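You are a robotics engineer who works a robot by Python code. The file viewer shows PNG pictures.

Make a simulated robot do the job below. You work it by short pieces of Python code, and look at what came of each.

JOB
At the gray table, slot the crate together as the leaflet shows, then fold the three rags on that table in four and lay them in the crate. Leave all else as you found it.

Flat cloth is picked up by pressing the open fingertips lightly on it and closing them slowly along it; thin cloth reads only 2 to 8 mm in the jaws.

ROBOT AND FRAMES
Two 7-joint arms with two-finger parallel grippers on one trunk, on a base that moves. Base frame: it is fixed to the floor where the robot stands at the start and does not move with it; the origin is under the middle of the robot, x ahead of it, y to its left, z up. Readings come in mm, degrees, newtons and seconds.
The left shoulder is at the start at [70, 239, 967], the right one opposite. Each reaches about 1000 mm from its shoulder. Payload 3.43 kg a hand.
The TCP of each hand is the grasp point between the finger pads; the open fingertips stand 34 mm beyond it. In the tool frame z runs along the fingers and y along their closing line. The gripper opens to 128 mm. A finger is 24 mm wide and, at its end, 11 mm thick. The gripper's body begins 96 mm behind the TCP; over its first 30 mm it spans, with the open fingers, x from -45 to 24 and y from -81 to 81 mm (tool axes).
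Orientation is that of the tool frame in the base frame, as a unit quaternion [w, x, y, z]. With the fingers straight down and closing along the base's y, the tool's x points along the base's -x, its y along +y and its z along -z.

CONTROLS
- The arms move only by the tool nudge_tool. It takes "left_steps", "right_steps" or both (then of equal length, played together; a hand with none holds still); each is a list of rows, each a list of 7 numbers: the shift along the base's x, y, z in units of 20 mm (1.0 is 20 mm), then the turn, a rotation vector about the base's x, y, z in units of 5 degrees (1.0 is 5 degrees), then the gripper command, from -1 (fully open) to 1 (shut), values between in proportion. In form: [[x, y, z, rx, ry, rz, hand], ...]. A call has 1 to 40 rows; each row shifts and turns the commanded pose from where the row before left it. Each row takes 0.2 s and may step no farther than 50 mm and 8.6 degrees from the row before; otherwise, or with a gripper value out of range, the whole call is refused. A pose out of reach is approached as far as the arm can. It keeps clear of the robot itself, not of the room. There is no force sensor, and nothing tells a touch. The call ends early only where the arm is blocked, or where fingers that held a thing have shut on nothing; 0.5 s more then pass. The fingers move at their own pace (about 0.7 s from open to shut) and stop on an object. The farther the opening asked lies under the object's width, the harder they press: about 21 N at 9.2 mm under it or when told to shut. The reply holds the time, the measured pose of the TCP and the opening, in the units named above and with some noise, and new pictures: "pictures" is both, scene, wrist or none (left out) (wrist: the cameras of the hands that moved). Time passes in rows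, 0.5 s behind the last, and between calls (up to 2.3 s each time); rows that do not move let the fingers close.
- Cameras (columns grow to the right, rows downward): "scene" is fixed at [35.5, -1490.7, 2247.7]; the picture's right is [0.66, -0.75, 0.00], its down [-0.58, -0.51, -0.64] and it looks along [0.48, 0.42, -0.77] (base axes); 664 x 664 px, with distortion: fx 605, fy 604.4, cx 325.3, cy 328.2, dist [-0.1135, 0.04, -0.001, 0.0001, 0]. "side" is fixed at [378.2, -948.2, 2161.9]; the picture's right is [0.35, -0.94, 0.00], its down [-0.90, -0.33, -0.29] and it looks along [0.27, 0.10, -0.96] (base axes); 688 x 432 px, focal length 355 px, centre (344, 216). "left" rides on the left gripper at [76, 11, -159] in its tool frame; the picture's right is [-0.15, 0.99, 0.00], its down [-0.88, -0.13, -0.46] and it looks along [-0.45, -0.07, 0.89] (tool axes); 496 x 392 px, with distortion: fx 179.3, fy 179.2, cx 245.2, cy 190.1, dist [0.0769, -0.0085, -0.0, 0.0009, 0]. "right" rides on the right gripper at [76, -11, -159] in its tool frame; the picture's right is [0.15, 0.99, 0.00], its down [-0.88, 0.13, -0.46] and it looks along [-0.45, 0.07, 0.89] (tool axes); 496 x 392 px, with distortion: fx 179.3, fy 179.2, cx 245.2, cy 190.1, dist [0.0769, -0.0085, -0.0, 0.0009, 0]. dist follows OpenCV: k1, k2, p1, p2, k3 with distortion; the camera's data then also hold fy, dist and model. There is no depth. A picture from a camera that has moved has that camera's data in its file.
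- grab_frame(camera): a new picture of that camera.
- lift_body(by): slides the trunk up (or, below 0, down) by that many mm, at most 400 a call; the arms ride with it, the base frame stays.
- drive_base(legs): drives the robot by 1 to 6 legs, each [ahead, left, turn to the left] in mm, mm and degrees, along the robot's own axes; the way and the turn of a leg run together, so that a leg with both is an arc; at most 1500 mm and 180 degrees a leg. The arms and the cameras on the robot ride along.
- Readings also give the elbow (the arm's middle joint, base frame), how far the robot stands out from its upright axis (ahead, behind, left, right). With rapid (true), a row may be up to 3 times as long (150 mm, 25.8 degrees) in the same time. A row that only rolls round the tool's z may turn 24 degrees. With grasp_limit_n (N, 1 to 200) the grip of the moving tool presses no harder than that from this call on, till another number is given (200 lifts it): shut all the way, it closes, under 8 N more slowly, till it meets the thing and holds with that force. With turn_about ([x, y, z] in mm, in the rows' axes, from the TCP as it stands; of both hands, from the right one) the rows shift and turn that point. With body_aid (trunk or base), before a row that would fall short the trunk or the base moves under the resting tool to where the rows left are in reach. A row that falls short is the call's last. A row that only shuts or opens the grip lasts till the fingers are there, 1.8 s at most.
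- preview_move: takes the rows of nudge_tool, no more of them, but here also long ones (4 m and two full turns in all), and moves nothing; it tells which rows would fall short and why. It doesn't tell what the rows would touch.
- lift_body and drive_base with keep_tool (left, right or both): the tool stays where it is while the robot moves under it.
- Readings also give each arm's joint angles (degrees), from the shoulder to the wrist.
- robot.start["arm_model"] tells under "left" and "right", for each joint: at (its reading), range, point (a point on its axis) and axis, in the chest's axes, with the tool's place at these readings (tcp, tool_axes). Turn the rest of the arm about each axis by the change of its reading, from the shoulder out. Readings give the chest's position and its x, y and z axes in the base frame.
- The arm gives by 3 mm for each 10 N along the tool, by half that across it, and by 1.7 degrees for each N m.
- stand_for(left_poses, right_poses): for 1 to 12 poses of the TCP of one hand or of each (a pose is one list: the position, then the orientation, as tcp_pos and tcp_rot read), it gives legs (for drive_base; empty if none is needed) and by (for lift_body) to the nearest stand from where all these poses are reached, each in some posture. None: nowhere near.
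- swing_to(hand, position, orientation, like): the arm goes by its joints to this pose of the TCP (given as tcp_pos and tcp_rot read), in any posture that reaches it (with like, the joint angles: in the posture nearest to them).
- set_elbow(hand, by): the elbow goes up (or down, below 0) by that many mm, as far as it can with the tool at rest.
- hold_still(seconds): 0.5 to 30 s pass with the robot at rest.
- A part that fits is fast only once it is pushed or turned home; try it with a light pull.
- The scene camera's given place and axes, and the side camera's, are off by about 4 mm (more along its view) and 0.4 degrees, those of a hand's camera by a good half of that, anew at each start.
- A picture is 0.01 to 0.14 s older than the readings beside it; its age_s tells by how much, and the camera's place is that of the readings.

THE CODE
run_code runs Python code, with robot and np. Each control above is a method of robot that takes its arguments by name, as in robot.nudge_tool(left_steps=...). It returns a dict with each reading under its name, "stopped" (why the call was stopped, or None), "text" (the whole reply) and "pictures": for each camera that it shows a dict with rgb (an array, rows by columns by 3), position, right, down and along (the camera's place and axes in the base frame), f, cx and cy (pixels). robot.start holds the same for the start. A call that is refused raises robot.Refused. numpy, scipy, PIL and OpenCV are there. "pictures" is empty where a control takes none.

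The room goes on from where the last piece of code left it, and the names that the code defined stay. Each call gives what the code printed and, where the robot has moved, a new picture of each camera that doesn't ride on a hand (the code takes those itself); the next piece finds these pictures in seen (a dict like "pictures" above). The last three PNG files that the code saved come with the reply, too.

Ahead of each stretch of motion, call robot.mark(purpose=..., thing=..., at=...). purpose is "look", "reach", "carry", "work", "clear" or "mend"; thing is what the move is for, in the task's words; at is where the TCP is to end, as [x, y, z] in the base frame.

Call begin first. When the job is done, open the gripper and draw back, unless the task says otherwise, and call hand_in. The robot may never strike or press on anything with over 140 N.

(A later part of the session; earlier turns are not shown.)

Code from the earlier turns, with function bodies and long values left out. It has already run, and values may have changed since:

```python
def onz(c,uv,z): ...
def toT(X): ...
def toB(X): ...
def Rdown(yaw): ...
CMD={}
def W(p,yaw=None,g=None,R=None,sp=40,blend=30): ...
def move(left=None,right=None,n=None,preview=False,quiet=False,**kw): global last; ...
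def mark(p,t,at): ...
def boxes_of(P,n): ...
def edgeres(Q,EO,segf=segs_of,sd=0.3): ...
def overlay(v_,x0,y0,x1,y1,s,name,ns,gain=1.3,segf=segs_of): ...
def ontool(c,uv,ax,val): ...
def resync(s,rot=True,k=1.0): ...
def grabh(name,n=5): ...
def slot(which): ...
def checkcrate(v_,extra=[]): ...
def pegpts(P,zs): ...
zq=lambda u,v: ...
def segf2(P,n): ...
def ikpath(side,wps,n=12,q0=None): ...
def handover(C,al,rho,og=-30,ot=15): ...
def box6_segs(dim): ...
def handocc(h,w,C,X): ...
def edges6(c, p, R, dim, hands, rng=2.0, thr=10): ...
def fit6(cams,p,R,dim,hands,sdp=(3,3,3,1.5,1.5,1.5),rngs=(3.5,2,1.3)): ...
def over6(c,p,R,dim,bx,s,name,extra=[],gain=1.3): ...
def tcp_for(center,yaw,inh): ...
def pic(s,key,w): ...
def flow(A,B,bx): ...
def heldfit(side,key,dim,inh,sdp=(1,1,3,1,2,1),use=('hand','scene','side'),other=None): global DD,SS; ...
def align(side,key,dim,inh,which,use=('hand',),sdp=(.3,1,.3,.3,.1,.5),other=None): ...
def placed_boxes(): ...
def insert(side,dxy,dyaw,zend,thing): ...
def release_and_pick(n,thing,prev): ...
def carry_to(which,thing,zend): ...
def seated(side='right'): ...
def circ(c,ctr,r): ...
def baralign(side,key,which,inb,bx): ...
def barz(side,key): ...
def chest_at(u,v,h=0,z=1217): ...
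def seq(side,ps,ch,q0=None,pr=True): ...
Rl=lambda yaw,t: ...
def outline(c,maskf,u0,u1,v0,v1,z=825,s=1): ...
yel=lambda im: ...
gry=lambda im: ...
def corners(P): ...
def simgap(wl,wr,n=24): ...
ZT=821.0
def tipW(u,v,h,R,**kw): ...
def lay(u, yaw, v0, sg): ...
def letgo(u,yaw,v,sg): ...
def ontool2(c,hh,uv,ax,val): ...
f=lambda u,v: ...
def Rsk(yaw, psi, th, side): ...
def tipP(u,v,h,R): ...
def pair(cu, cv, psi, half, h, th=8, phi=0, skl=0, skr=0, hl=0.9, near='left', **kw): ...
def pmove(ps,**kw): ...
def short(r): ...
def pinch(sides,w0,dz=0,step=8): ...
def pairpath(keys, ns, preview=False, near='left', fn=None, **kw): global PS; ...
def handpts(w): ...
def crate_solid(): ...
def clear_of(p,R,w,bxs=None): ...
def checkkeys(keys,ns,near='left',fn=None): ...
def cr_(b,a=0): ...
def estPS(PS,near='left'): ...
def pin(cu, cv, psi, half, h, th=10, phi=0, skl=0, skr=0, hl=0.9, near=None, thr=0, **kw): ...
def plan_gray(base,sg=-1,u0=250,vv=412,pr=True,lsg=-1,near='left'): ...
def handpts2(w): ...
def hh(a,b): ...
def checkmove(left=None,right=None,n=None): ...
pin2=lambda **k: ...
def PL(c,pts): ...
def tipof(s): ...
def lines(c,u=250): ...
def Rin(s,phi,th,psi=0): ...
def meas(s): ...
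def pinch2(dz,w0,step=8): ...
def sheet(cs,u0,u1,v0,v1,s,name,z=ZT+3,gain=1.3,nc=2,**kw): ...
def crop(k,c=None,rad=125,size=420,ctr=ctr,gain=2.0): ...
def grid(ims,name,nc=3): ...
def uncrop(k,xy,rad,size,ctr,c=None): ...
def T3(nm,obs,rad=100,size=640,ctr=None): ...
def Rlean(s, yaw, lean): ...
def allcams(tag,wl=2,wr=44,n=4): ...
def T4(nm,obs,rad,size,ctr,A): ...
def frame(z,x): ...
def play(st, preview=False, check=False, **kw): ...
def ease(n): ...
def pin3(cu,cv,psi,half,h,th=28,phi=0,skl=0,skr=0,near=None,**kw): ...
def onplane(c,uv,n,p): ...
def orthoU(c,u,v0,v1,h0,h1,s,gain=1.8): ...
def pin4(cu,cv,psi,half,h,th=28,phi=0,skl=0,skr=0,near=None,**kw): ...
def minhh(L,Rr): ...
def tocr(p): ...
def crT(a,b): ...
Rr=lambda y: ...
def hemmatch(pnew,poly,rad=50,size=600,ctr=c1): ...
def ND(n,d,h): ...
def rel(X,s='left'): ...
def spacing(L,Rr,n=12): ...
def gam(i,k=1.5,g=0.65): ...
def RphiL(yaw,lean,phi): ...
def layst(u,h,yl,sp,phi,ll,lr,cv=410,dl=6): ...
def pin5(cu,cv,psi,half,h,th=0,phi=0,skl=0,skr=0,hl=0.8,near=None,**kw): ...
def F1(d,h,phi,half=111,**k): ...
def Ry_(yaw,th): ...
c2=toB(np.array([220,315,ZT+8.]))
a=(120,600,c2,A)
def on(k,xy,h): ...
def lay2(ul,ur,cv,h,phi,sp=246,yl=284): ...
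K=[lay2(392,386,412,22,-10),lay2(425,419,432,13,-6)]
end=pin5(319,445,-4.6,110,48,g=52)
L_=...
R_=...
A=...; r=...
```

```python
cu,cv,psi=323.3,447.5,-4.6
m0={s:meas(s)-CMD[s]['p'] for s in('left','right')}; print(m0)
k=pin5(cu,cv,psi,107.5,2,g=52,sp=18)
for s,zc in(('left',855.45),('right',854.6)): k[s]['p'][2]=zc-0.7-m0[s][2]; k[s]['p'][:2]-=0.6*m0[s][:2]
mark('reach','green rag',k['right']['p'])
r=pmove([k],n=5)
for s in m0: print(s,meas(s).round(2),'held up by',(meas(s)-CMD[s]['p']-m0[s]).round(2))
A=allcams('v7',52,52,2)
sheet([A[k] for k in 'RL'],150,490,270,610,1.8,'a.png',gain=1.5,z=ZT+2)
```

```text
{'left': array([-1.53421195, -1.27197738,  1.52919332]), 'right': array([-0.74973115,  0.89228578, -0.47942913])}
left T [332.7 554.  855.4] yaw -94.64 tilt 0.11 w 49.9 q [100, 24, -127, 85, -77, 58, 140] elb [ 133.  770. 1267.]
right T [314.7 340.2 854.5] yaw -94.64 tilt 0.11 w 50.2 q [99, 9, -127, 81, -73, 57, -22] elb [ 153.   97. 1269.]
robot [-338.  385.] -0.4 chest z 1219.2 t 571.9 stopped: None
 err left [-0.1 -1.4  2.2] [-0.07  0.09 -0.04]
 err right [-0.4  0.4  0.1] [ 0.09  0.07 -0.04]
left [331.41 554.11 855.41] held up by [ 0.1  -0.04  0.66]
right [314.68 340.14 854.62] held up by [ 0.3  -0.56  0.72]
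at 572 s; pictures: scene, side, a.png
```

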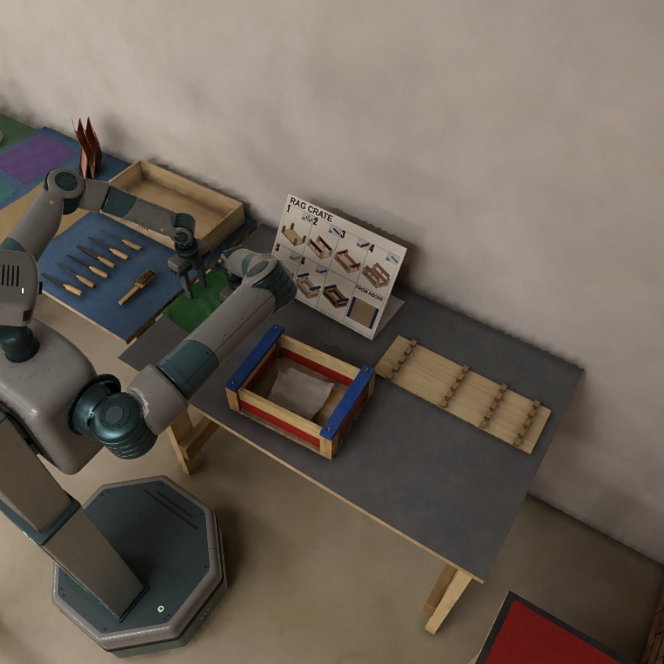

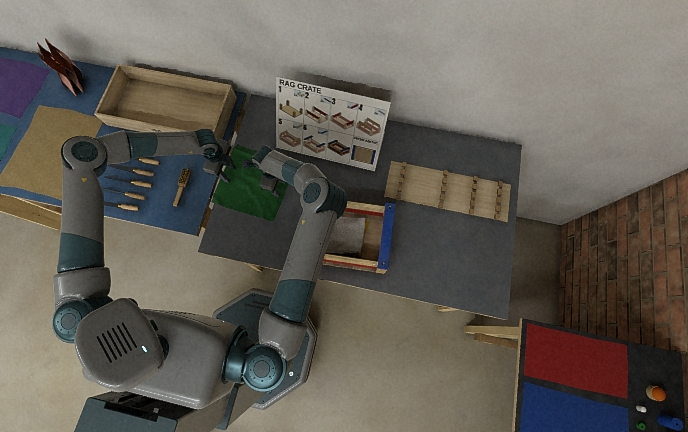

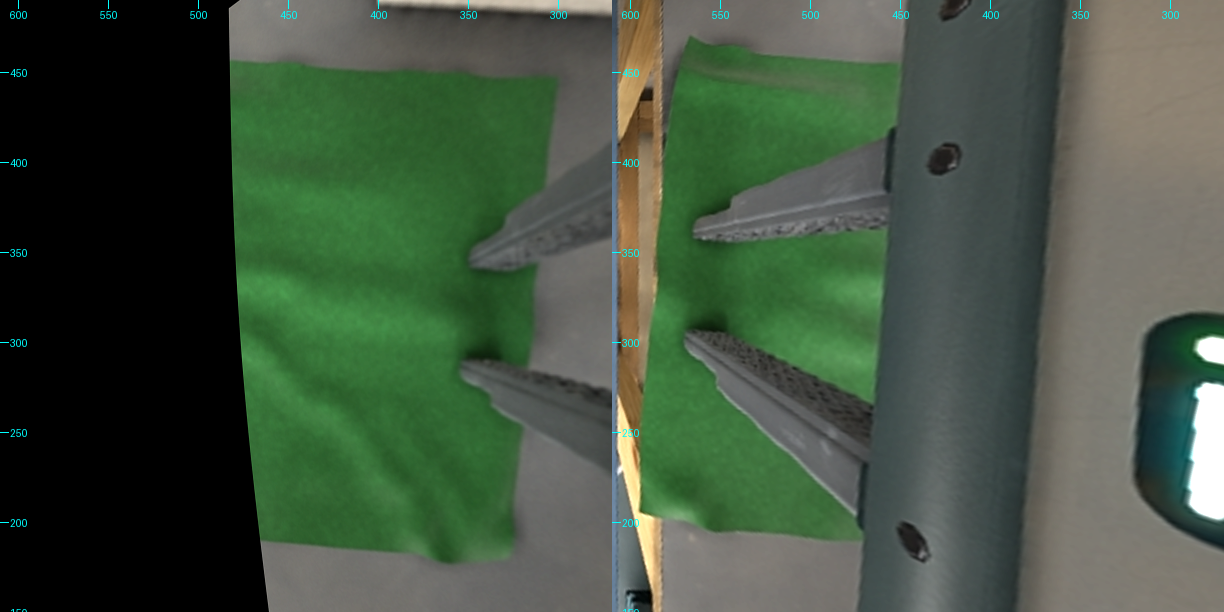

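```python
mark('work','green rag',CMD['right']['p'])
r=pinch2({'left':-0.6,'right':-0.55},52)
A=allcams('v8',3,3,3)
sheet([A[k] for k in 'SDRL'],150,490,270,610,1.7,'a.png',gain=1.5,z=ZT+2)
```

```text
left T [332.5 553.5 855.4] yaw -94.64 tilt 0.26 w 1.9 q [99, 24, -127, 85, -76, 58, 140] elb [ 133.  770. 1266.]
right T [314.4 341.2 854.5] yaw -94.64 tilt 0.16 w 10.8 q [99, 9, -127, 81, -73, 57, -22] elb [ 154.   98. 1269.]
robot [-338.  385.] -0.4 chest z 1219.1 t 573.8 stopped: None
 err left [-1.8 -1.9  2.7]
 err right [-0.8  1.4  0.7]
at 574 s; pictures: scene, side, a.png
```

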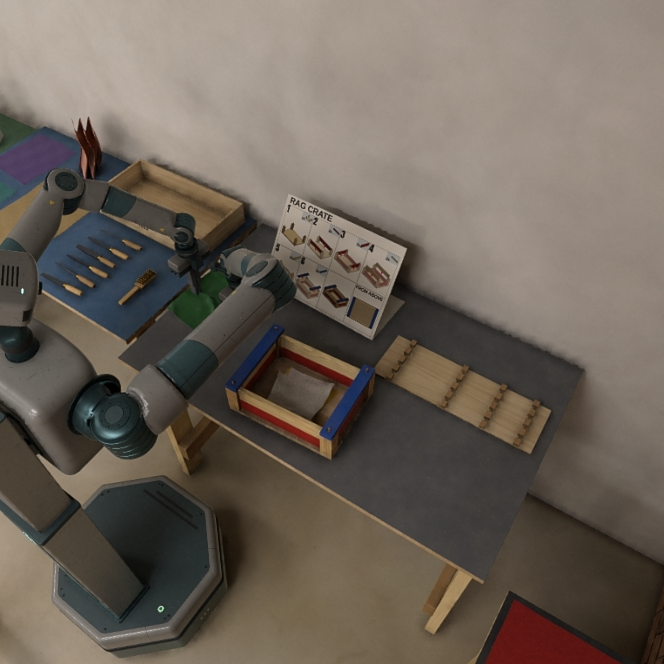

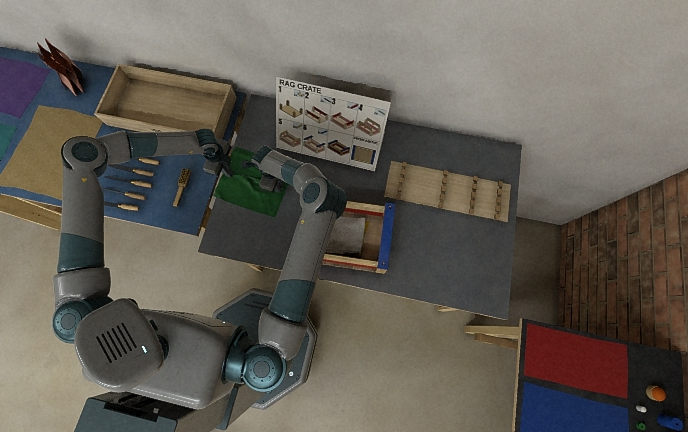

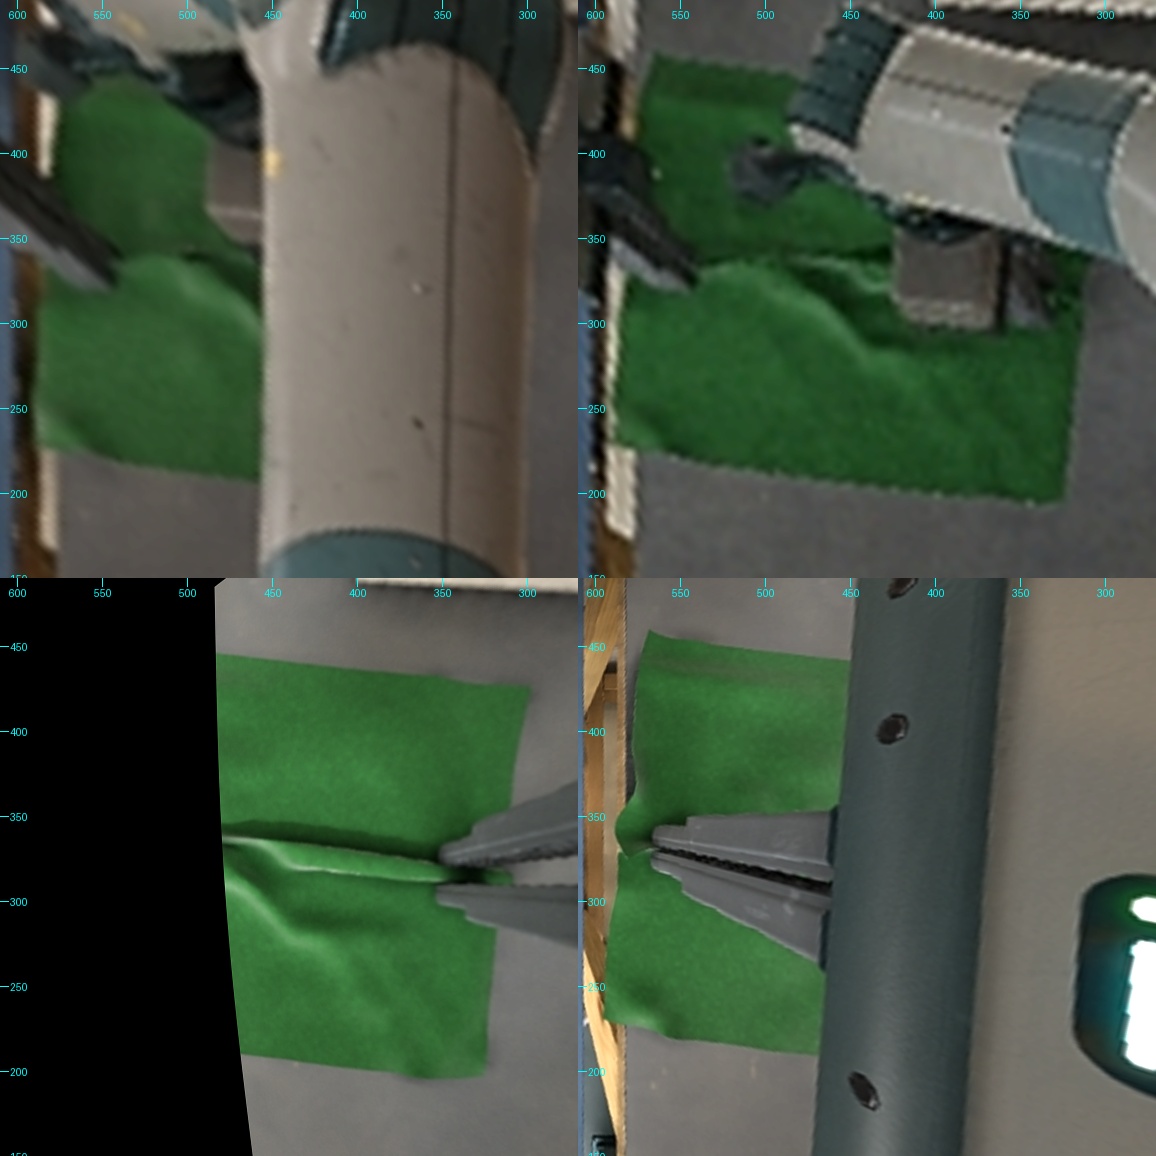

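```python
def G1(u,v,ps,h,phi,half=108,**k): return pin5(u,v,ps,half,h,phi=phi,**k)
ks=[G1(cu,cv,psi,25,0,107.5,g=0,sp=18),G1(cu,cv,psi,85,0,g=0,sp=26),G1(cu-8,cv-3,-4,146,0,108.5,g=0,sp=26),G1(250,432,-2.5,160,-2,108.5,g=0,sp=26),G1(165,417,-1,152,-5,108.5,g=0,sp=26)]
r=pmove(ks,preview=True)
if 'every row' in r['text']:
    mark('work','green rag',ks[-1]['right']['p'])
    r=pmove(ks)
    A=allcams('v9',3,8,3)
    cc=toB(np.array([165,420,ZT+85.]))
    grid([gam(crop(k,A[k],170,600,cc,1.0),1.3) for k in 'LRSD'],'a.png',2)
```

```text
14 rows: every row is in reach
left T [ 170.1  523.8 1009. ] yaw -91.06 tilt 5.36 w 1.9 q [119, 30, -124, 117, -69, 65, 162] elb [  78.  811. 1389.]
right T [ 165.7  309.1 1006. ] yaw -91.07 tilt 5.11 w 10.8 q [119, 20, -123, 113, -66, 61, -12] elb [  98.   20. 1401.]
robot [-338.  385.] -0.4 chest z 1218.8 t 577.1 stopped: None
 err left [ 0.3 -1.6  1.3] [ 0.02  0.36 -0.06]
 err right [-0.4  0.7 -0.9] [ 0.24  0.1  -0.07]
at 578 s; pictures: scene, side, a.png
```

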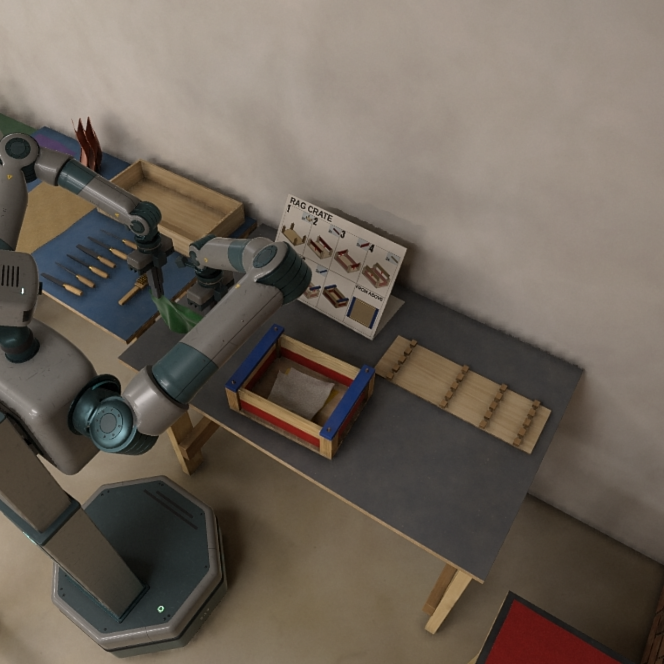

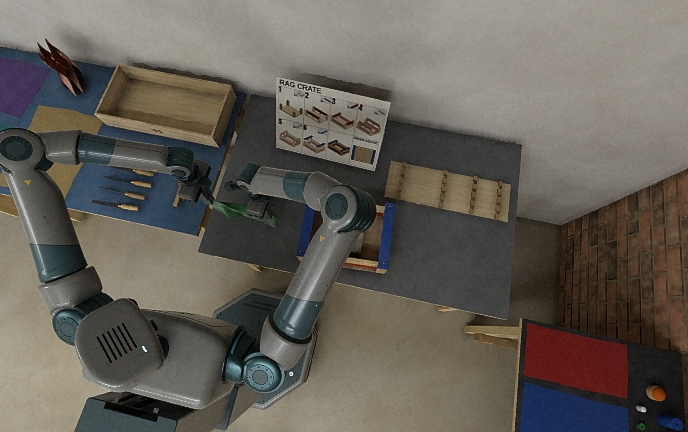

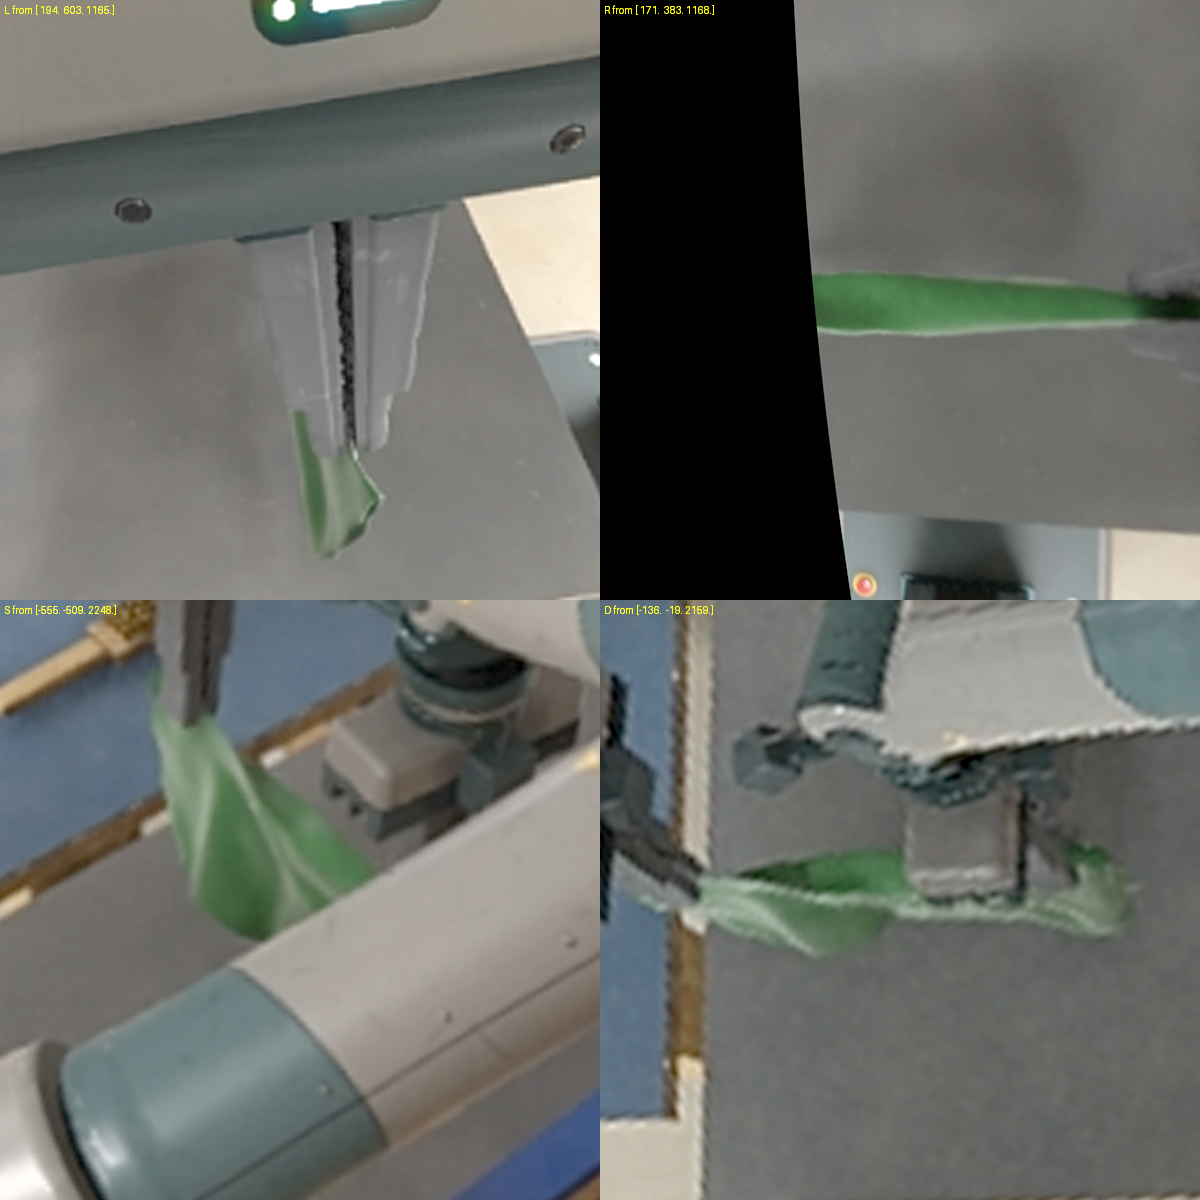

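```python
ks=[G1(u_,417,-1,h_,p_,109,g=0,sp=s_,blend=b_) for u_,h_,p_,s_,b_ in((165,134,-7,16,8),(180,118,-9,18,10),(200,104,-12,22,30),(252,58,-20,24,30),(312,11,-28,22,30))]
r=pmove(ks,preview=True)
if 'every row' in r['text']:
    mark('work','green rag',ks[-1]['right']['p'])
    r=pmove(ks)
    A=allcams('u0',3,10,3)
    sheet([A[k] for k in 'SDRL'],100,440,240,580,1.7,'a.png',gain=1.5,z=ZT+5)
```

```text
12 rows: every row is in reach
left T [329.6 523.7 864.4] yaw -90.93 tilt 27.90 w 1.9 q [90, 12, -122, 50, -54, 90, 120] elb [ 159.  674. 1201.]
right T [325.3 307.9 861.4] yaw -91.32 tilt 27.69 w 10.8 q [88, 3, -121, 44, -51, 90, -55] elb [ 158.  140. 1190.]
robot [-338.  385.] -0.4 chest z 1217.9 t 580.8 stopped: None
 err left [-0.3 -2.   1.6] [-0.37 -0.1   0.08]
 err right [-0.7  0.2 -0.6] [ 0.19 -0.32 -0.32]
at 581 s; pictures: scene, side, a.png
```

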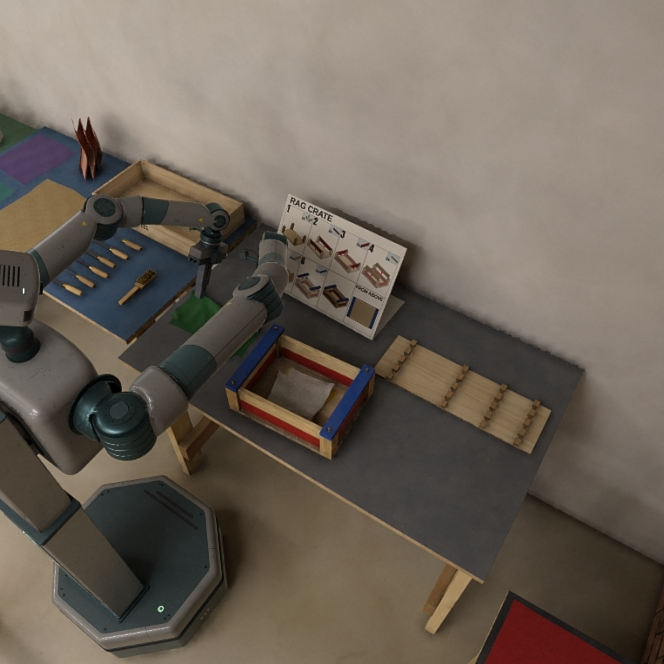

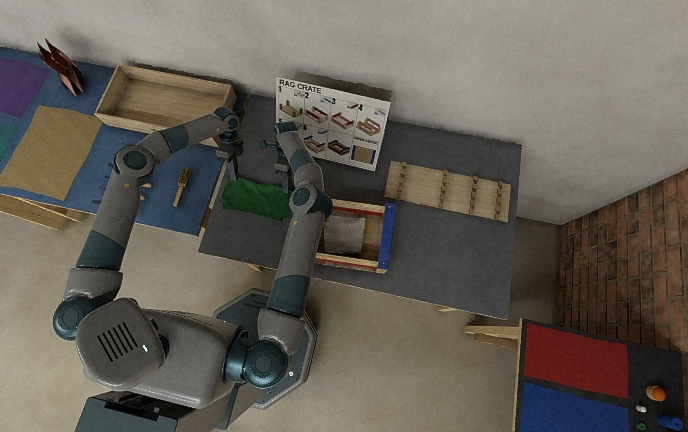

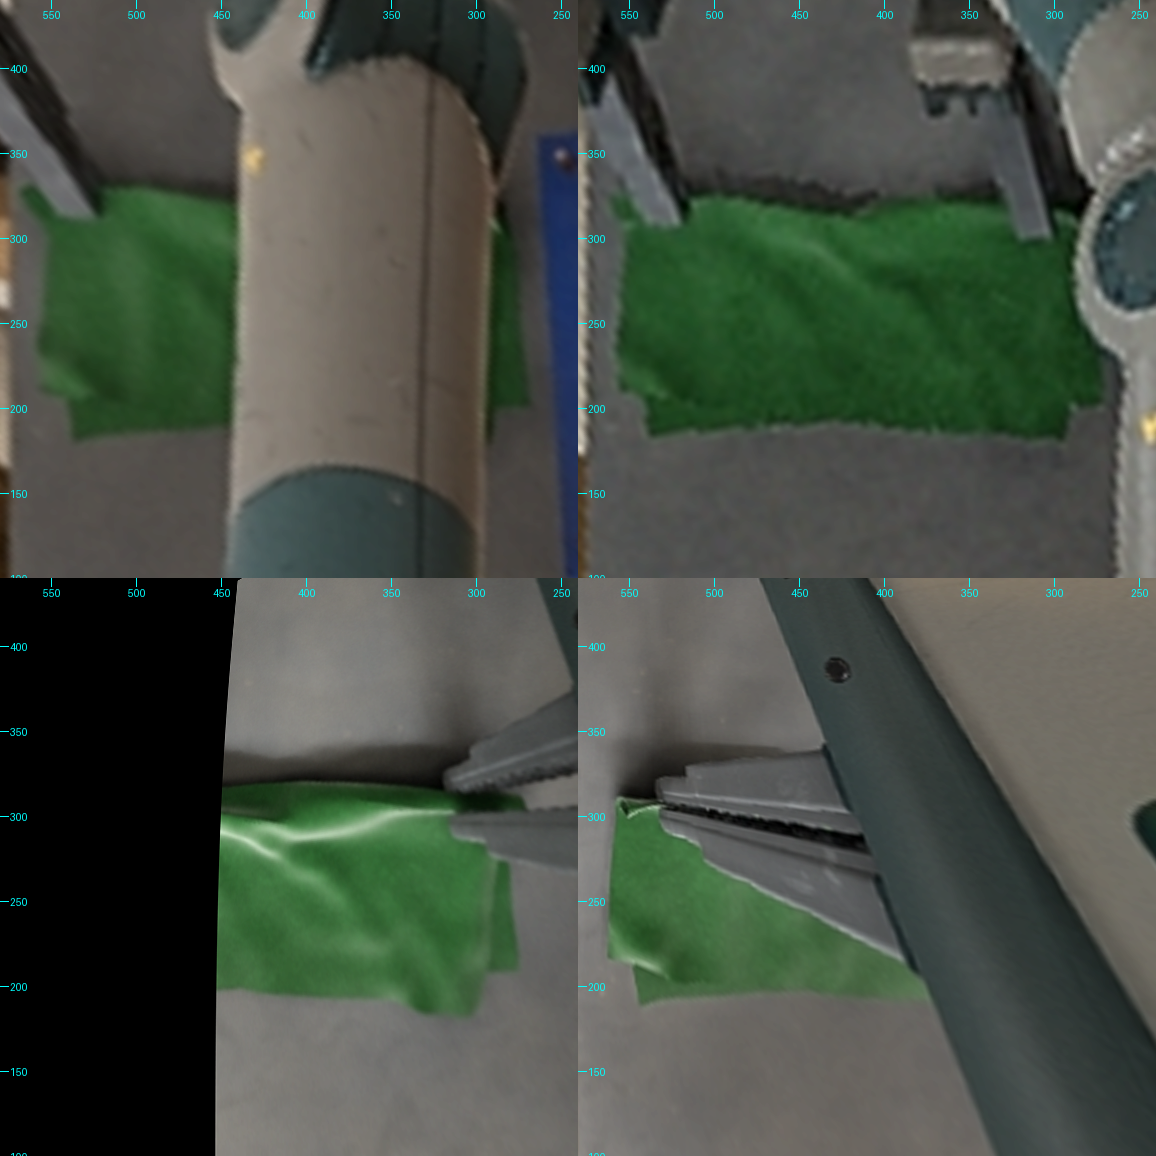

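```python
rel1=[G1(314,417,-1,17,-28,109,g=24,sp=4,blend=2),G1(342,417,-1,30,-22,109,g=24,sp=14,blend=10),G1(346,417,-1,62,-14,109,g=30,sp=24,blend=15)]
r=pmove(rel1,preview=True)
mark('clear','green rag',rel1[-1]['right']['p'])
r=pmove(rel1)
A=allcams('u1',30,30,4)
sheet([A[k] for k in 'SDRL'],100,440,240,580,1.7,'a.png',gain=1.5,z=ZT+5)
```

```text
6 rows: every row is in reach
left T [355.4 524.3 918. ] yaw -90.99 tilt 14.01 w 31.0 q [99, 16, -123, 64, -58, 78, 128] elb [ 150.  710. 1269.]
right T [351.6 308.2 915.2] yaw -91.12 tilt 14.15 w 30.1 q [98, 8, -122, 60, -56, 78, -48] elb [ 155.  106. 1261.]
robot [-338.  385.] -0.4 chest z 1217.9 t 582.9 stopped: None
 err left [-0.7 -1.6  1.2] [-0.1   0.02  0.01]
 err right [-0.8  0.3 -0.8] [ 0.23  0.14 -0.12]
at 583 s; pictures: scene, side, a.png
```

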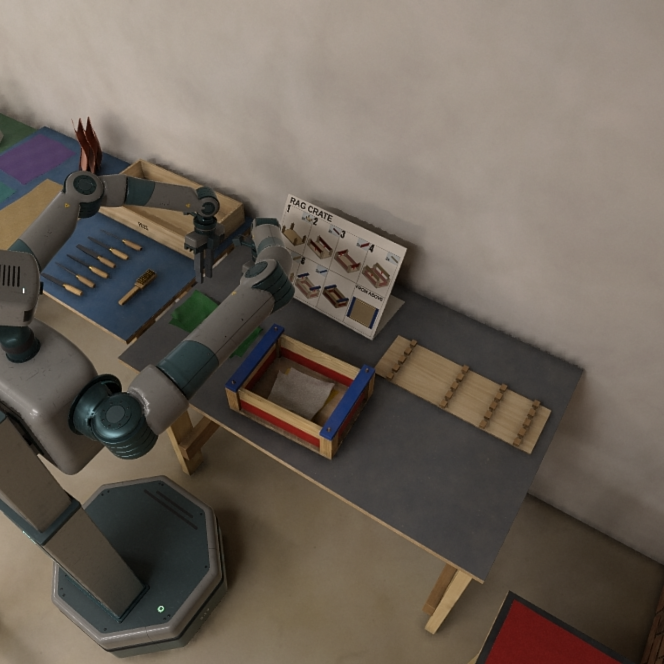

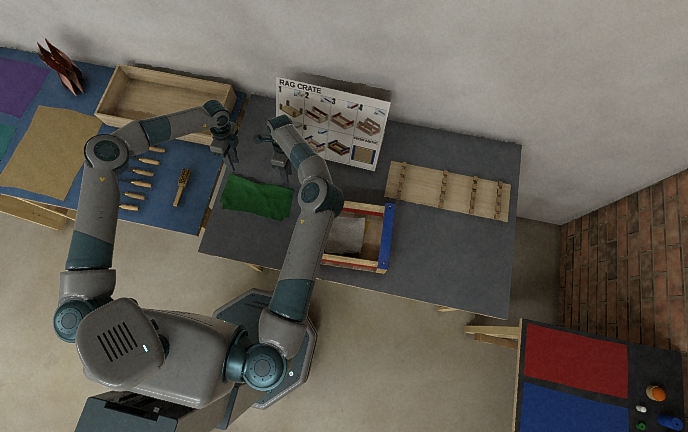

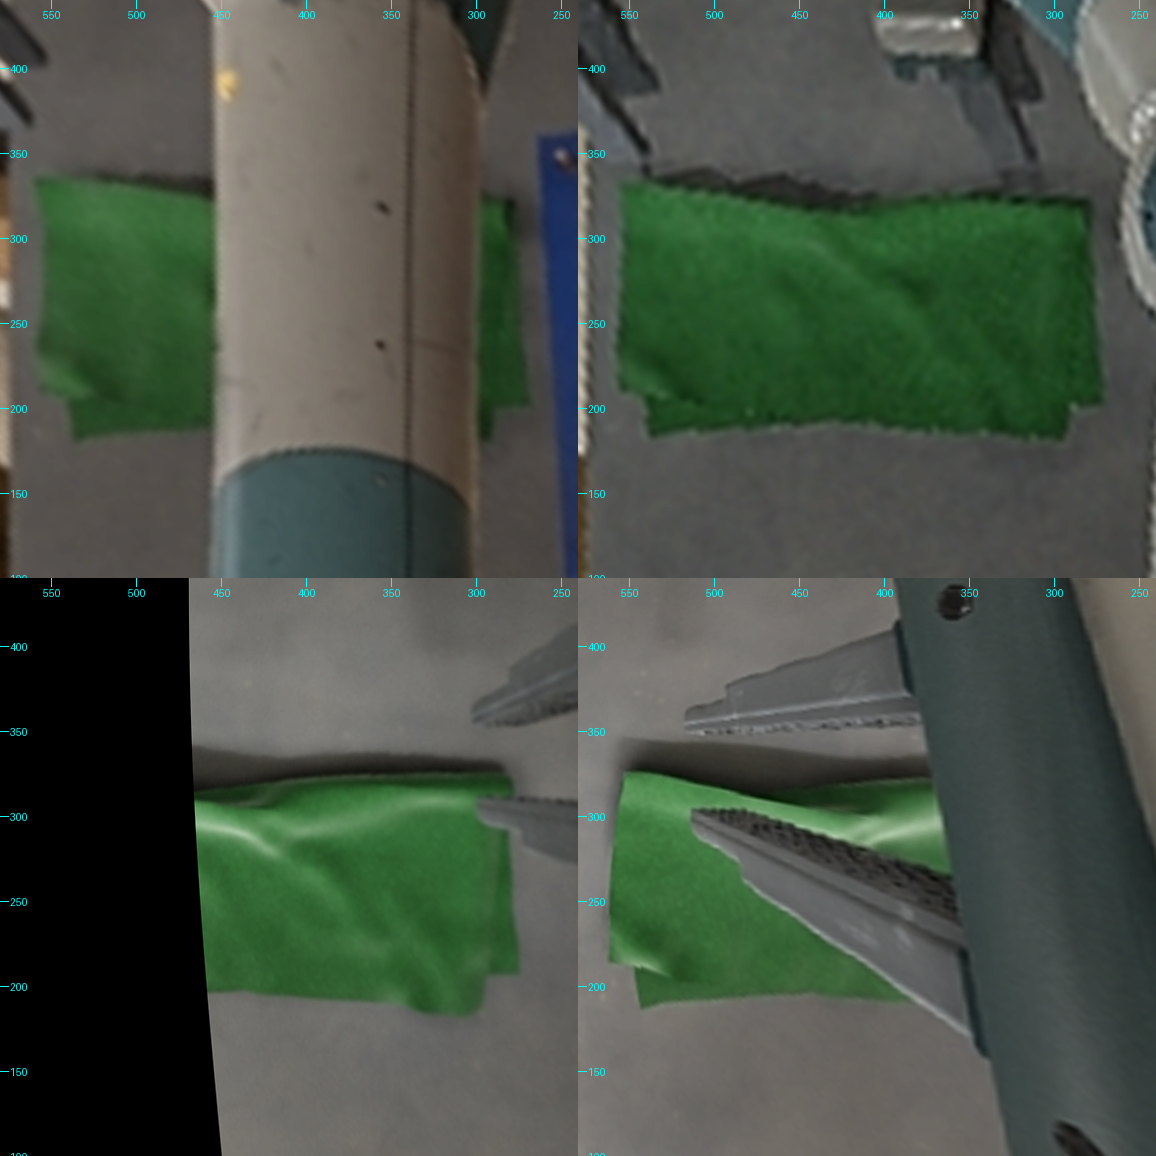

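```python
A=allcams('u2',30,30,8)
c2=toB(np.array([225,540,ZT+6.]))
grid([gam(crop(k,A[k],60,500,c2,1.0),1.7,0.8) for k in 'LSD'],'a.png',3)
c3=toB(np.array([225,295,ZT+6.]))
grid([gam(crop(k,A[k],60,500,c3,1.0),1.7,0.8) for k in 'RSD'],'b.png',3)
```

```text
at 583 s; pictures: a.png, b.png
```

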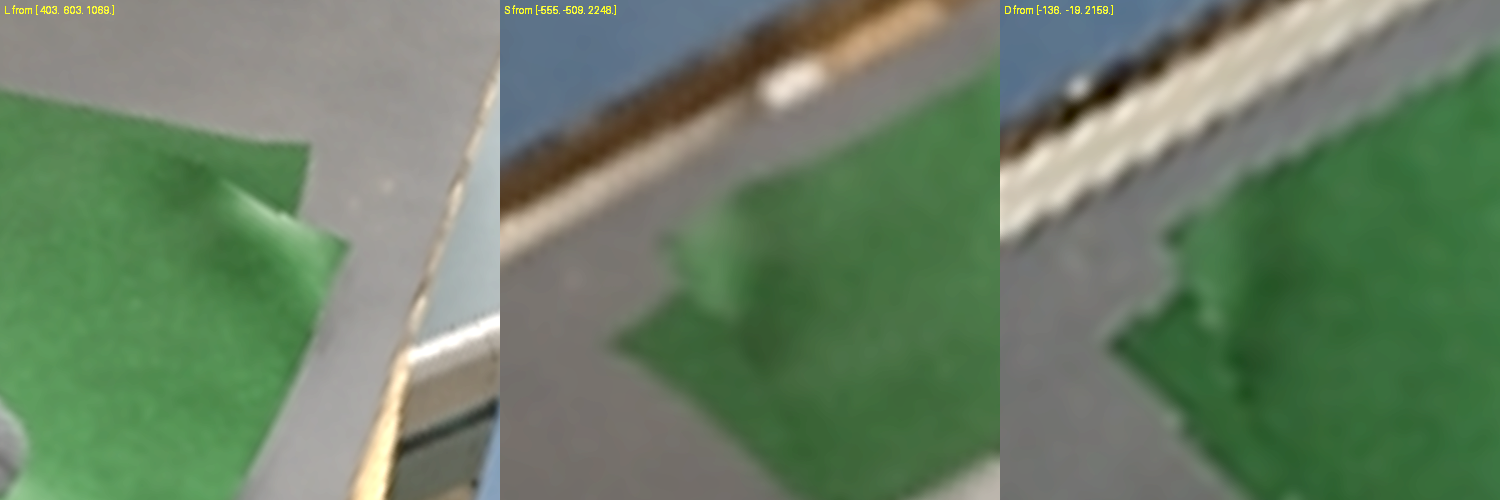

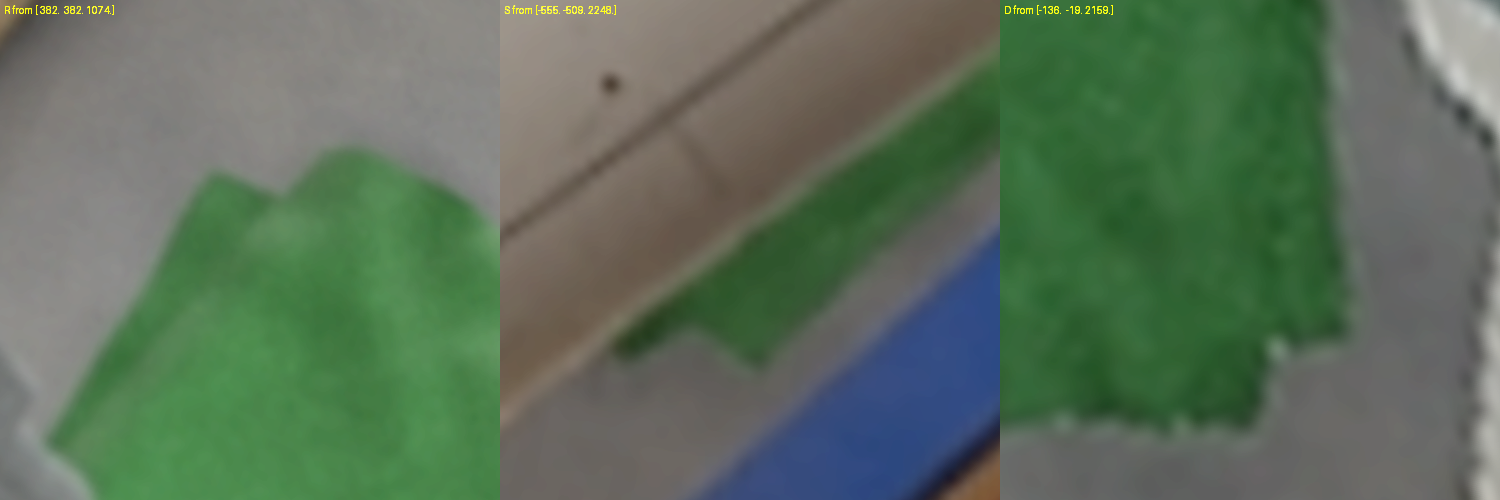

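```python
a=(60,500,c2,A)
T4('TL',[('L',(350,243)),('S',(162,242)),('D',(160,240))],*a)
T4('BL',[('L',(310,143)),('S',(108,345)),('D',(105,345))],*a)
L_=[tipW(285,548,52,RphiL(270,0,-5),g=34),tipW(233,560,22,Rdown(270),g=34,sp=24)]
R_=[tipW(312,304,42,RphiL(270,0,-4),g=16,sp=14),tipW(303,303,22,Rdown(270),g=16,sp=10)]
checkmove(L_,R_); r=move(L_,R_,preview=True)
if 'every row' in r['text']:
    mark('reach','green rag corner',L_[-1]['p'])
    r=move(L_,R_)
    A=allcams('u3',34,16,4)
    sheet([A[k] for k in 'LD'],160,340,460,600,4,'a.png',gain=1.6,z=ZT+2,st=20)
    sheet([A[k] for k in 'R'],160,340,250,430,4,'b.png',gain=1.6,z=ZT+2,st=20,nc=1)
```

```text
TL [211. 559.  -1.] [[1.1, 1.3], [-0.3, 0.5], [-0.5, -0.4]]
BL [183. 541.  -0.] [[0.9, 0.6], [-0.1, -0.1], [-0.2, 0.1]]
7 rows (hands, crate, table): [(72, 97, 53), (82, 93, 49), (91, 90, 44), (96, 84, 39), (100, 77, 32), (104, 71, 25), (107, 69, 22)]
7 rows: every row is in reach
left T [232.7 558.1 878.7] yaw -90.17 tilt 0.70 w 34.1 q [104, 32, -126, 108, -86, 59, 161] elb [ 105.  822. 1289.]
right T [302.3 303.  875.8] yaw -90.17 tilt 0.23 w 16.1 q [102, 15, -126, 88, -76, 58, -25] elb [ 143.   53. 1286.]
robot [-338.  385.] -0.4 chest z 1217.6 t 585.0 stopped: None
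 err left [-0.3 -1.9  1.7] [-0.36  0.59 -0.17]
 err right [-0.7 -0.  -1.2] [ 0.15 -0.17 -0.17]
at 585 s; pictures: scene, side, a.png, b.png
```

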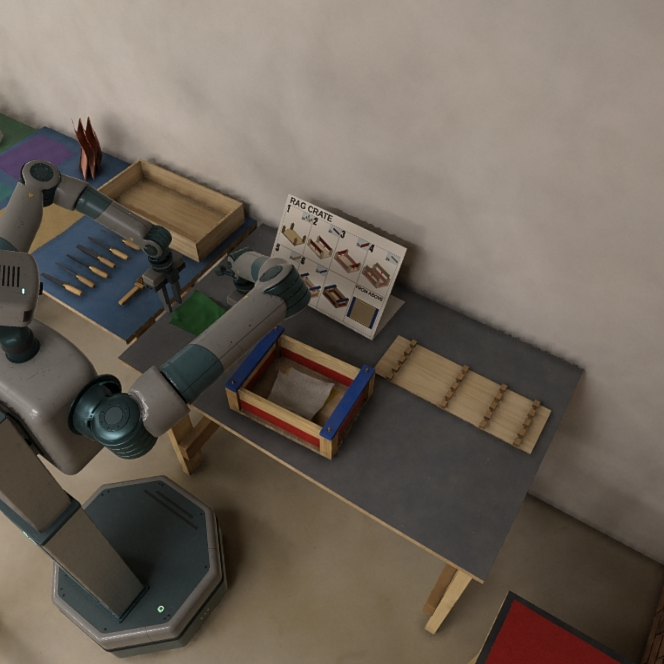

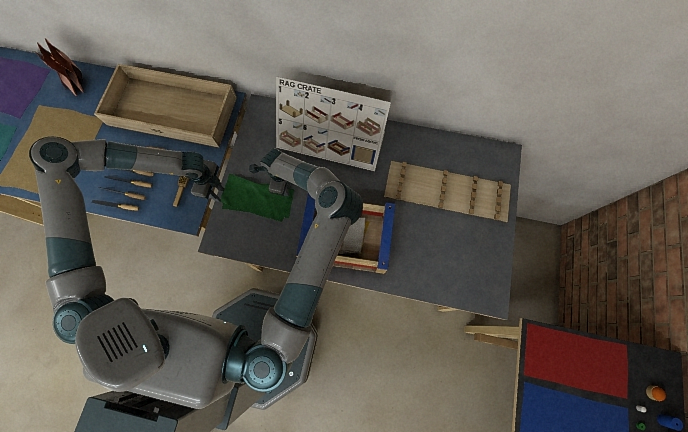

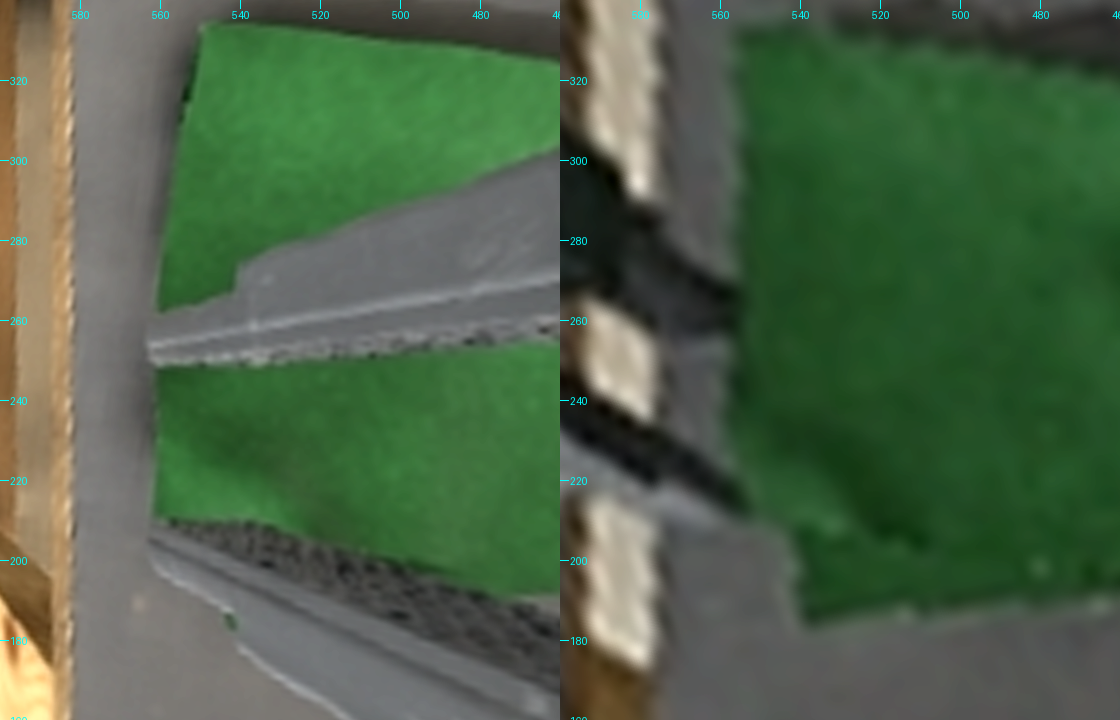

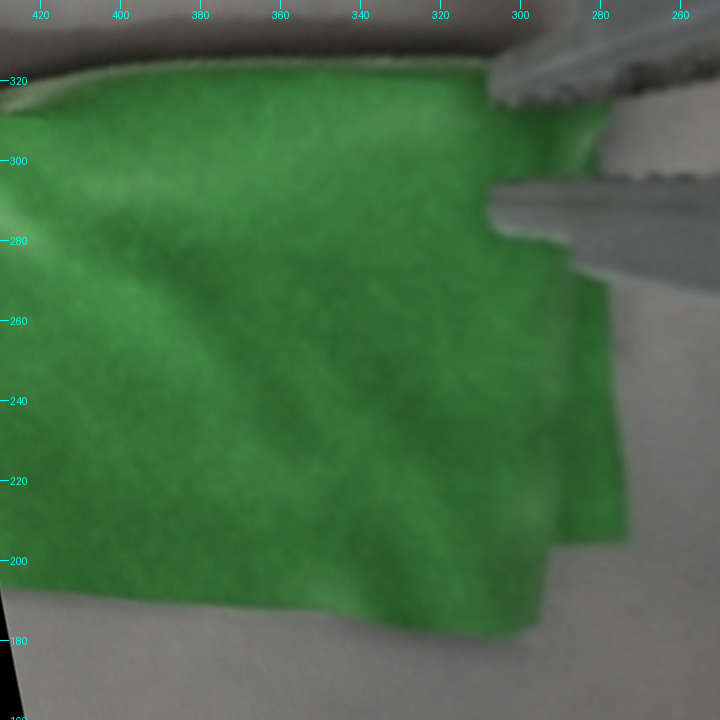

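```python
m0={s:meas(s)-CMD[s]['p'] for s in('left','right')}; print(m0)
pl=np.array([232.5,561.0,855.45-1.0])-m0['left']; pr=np.array([303,302,855.0-1.0])-m0['right']
mark('work','green rag',pl)
r=move([W(pl,R=Rdown(270),g=34,sp=10)],[W(pr,R=Rdown(270),g=16,sp=10)],n=4)
for s in m0: print(s,meas(s).round(2),'held up by',(meas(s)-CMD[s]['p']-m0[s]).round(2))
A=allcams('u4',34,16,3)
sheet([A[k] for k in 'LD'],160,340,460,600,4,'a.png',gain=1.6,z=ZT+2,st=20)
```

```text
{'left': array([-1.6151053 , -1.93754257,  1.59032852]), 'right': array([-0.83245082, -0.03360142, -1.2297873 ])}
left T [233.7 560.9 855.9] yaw -90.17 tilt 0.23 w 33.8 q [102, 32, -127, 106, -89, 58, 161] elb [ 108.  821. 1274.]
right T [302.6 302.5 855.3] yaw -90.17 tilt 0.23 w 16.1 q [100, 14, -127, 87, -77, 57, -25] elb [ 147.   57. 1272.]
robot [-338.  385.] -0.4 chest z 1217.8 t 586.3 stopped: None
 err left [-0.4 -2.   3. ] [-0.15  0.17 -0.17]
 err right [-1.2  0.5  0.1] [ 0.15 -0.17 -0.17]
left [232.19 560.81 855.81] held up by [-0.31 -0.19  1.36]
right [302.63 302.45 855.23] held up by [-0.37  0.45  1.23]
at 586 s; pictures: scene, side, a.png
```

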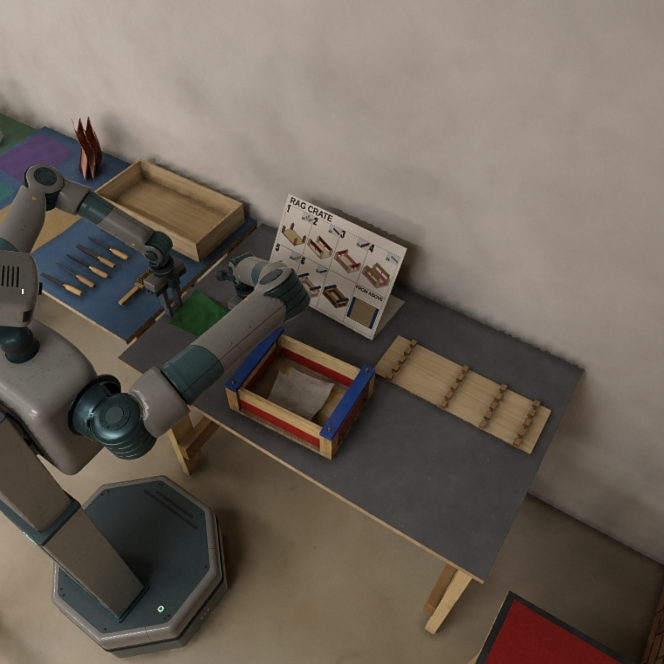

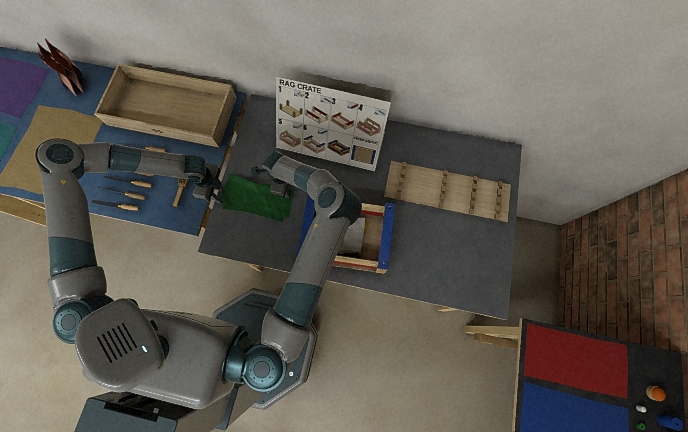

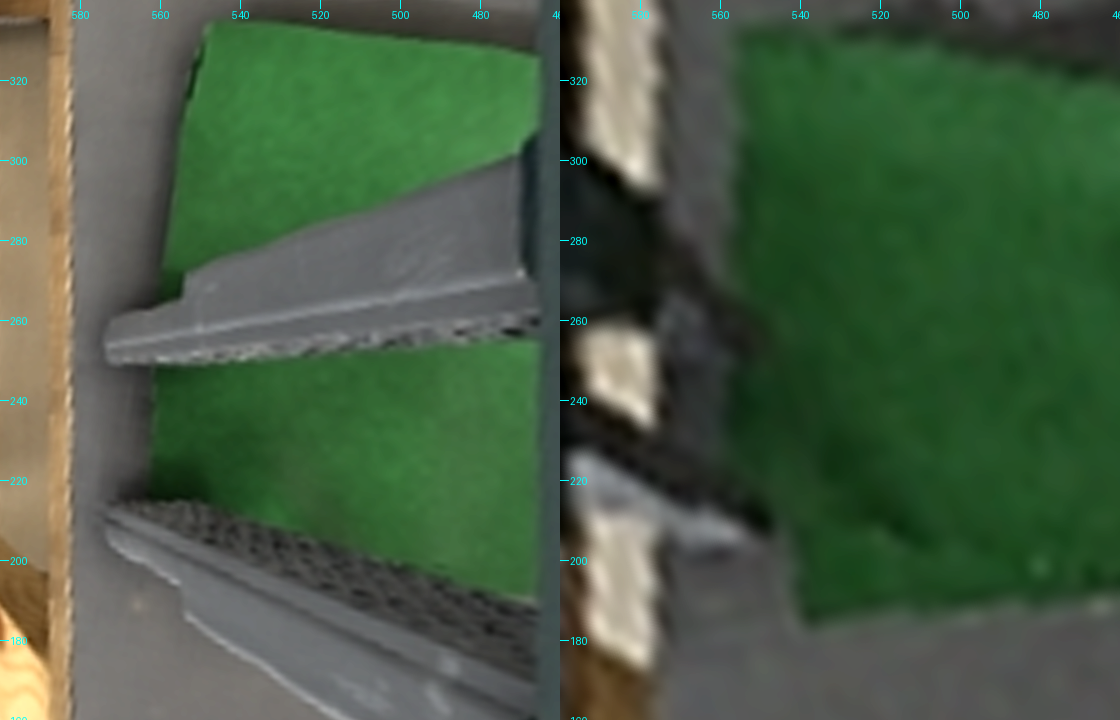

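```python
r=pinch2({'left':0.0},34)
A=allcams('u5',2,16,3)
sheet([A[k] for k in 'LRDS'],140,360,250,590,1.9,'a.png',gain=1.6,z=ZT+3,st=20)
```

```text
left T [233.4 561.  855.8] yaw -90.09 tilt 0.26 w 1.9 q [102, 32, -127, 107, -89, 57, 162] elb [ 108.  822. 1274.]
right T [302.8 302.6 855.3] yaw -90.17 tilt 0.11 w 16.1 q [100, 14, -127, 87, -77, 57, -25] elb [ 147.   57. 1271.]
robot [-338.  385.] -0.4 chest z 1217.7 t 588.1 stopped: None
 err left [-2.2 -2.   3. ]
at 588 s; pictures: scene, side, a.png
```

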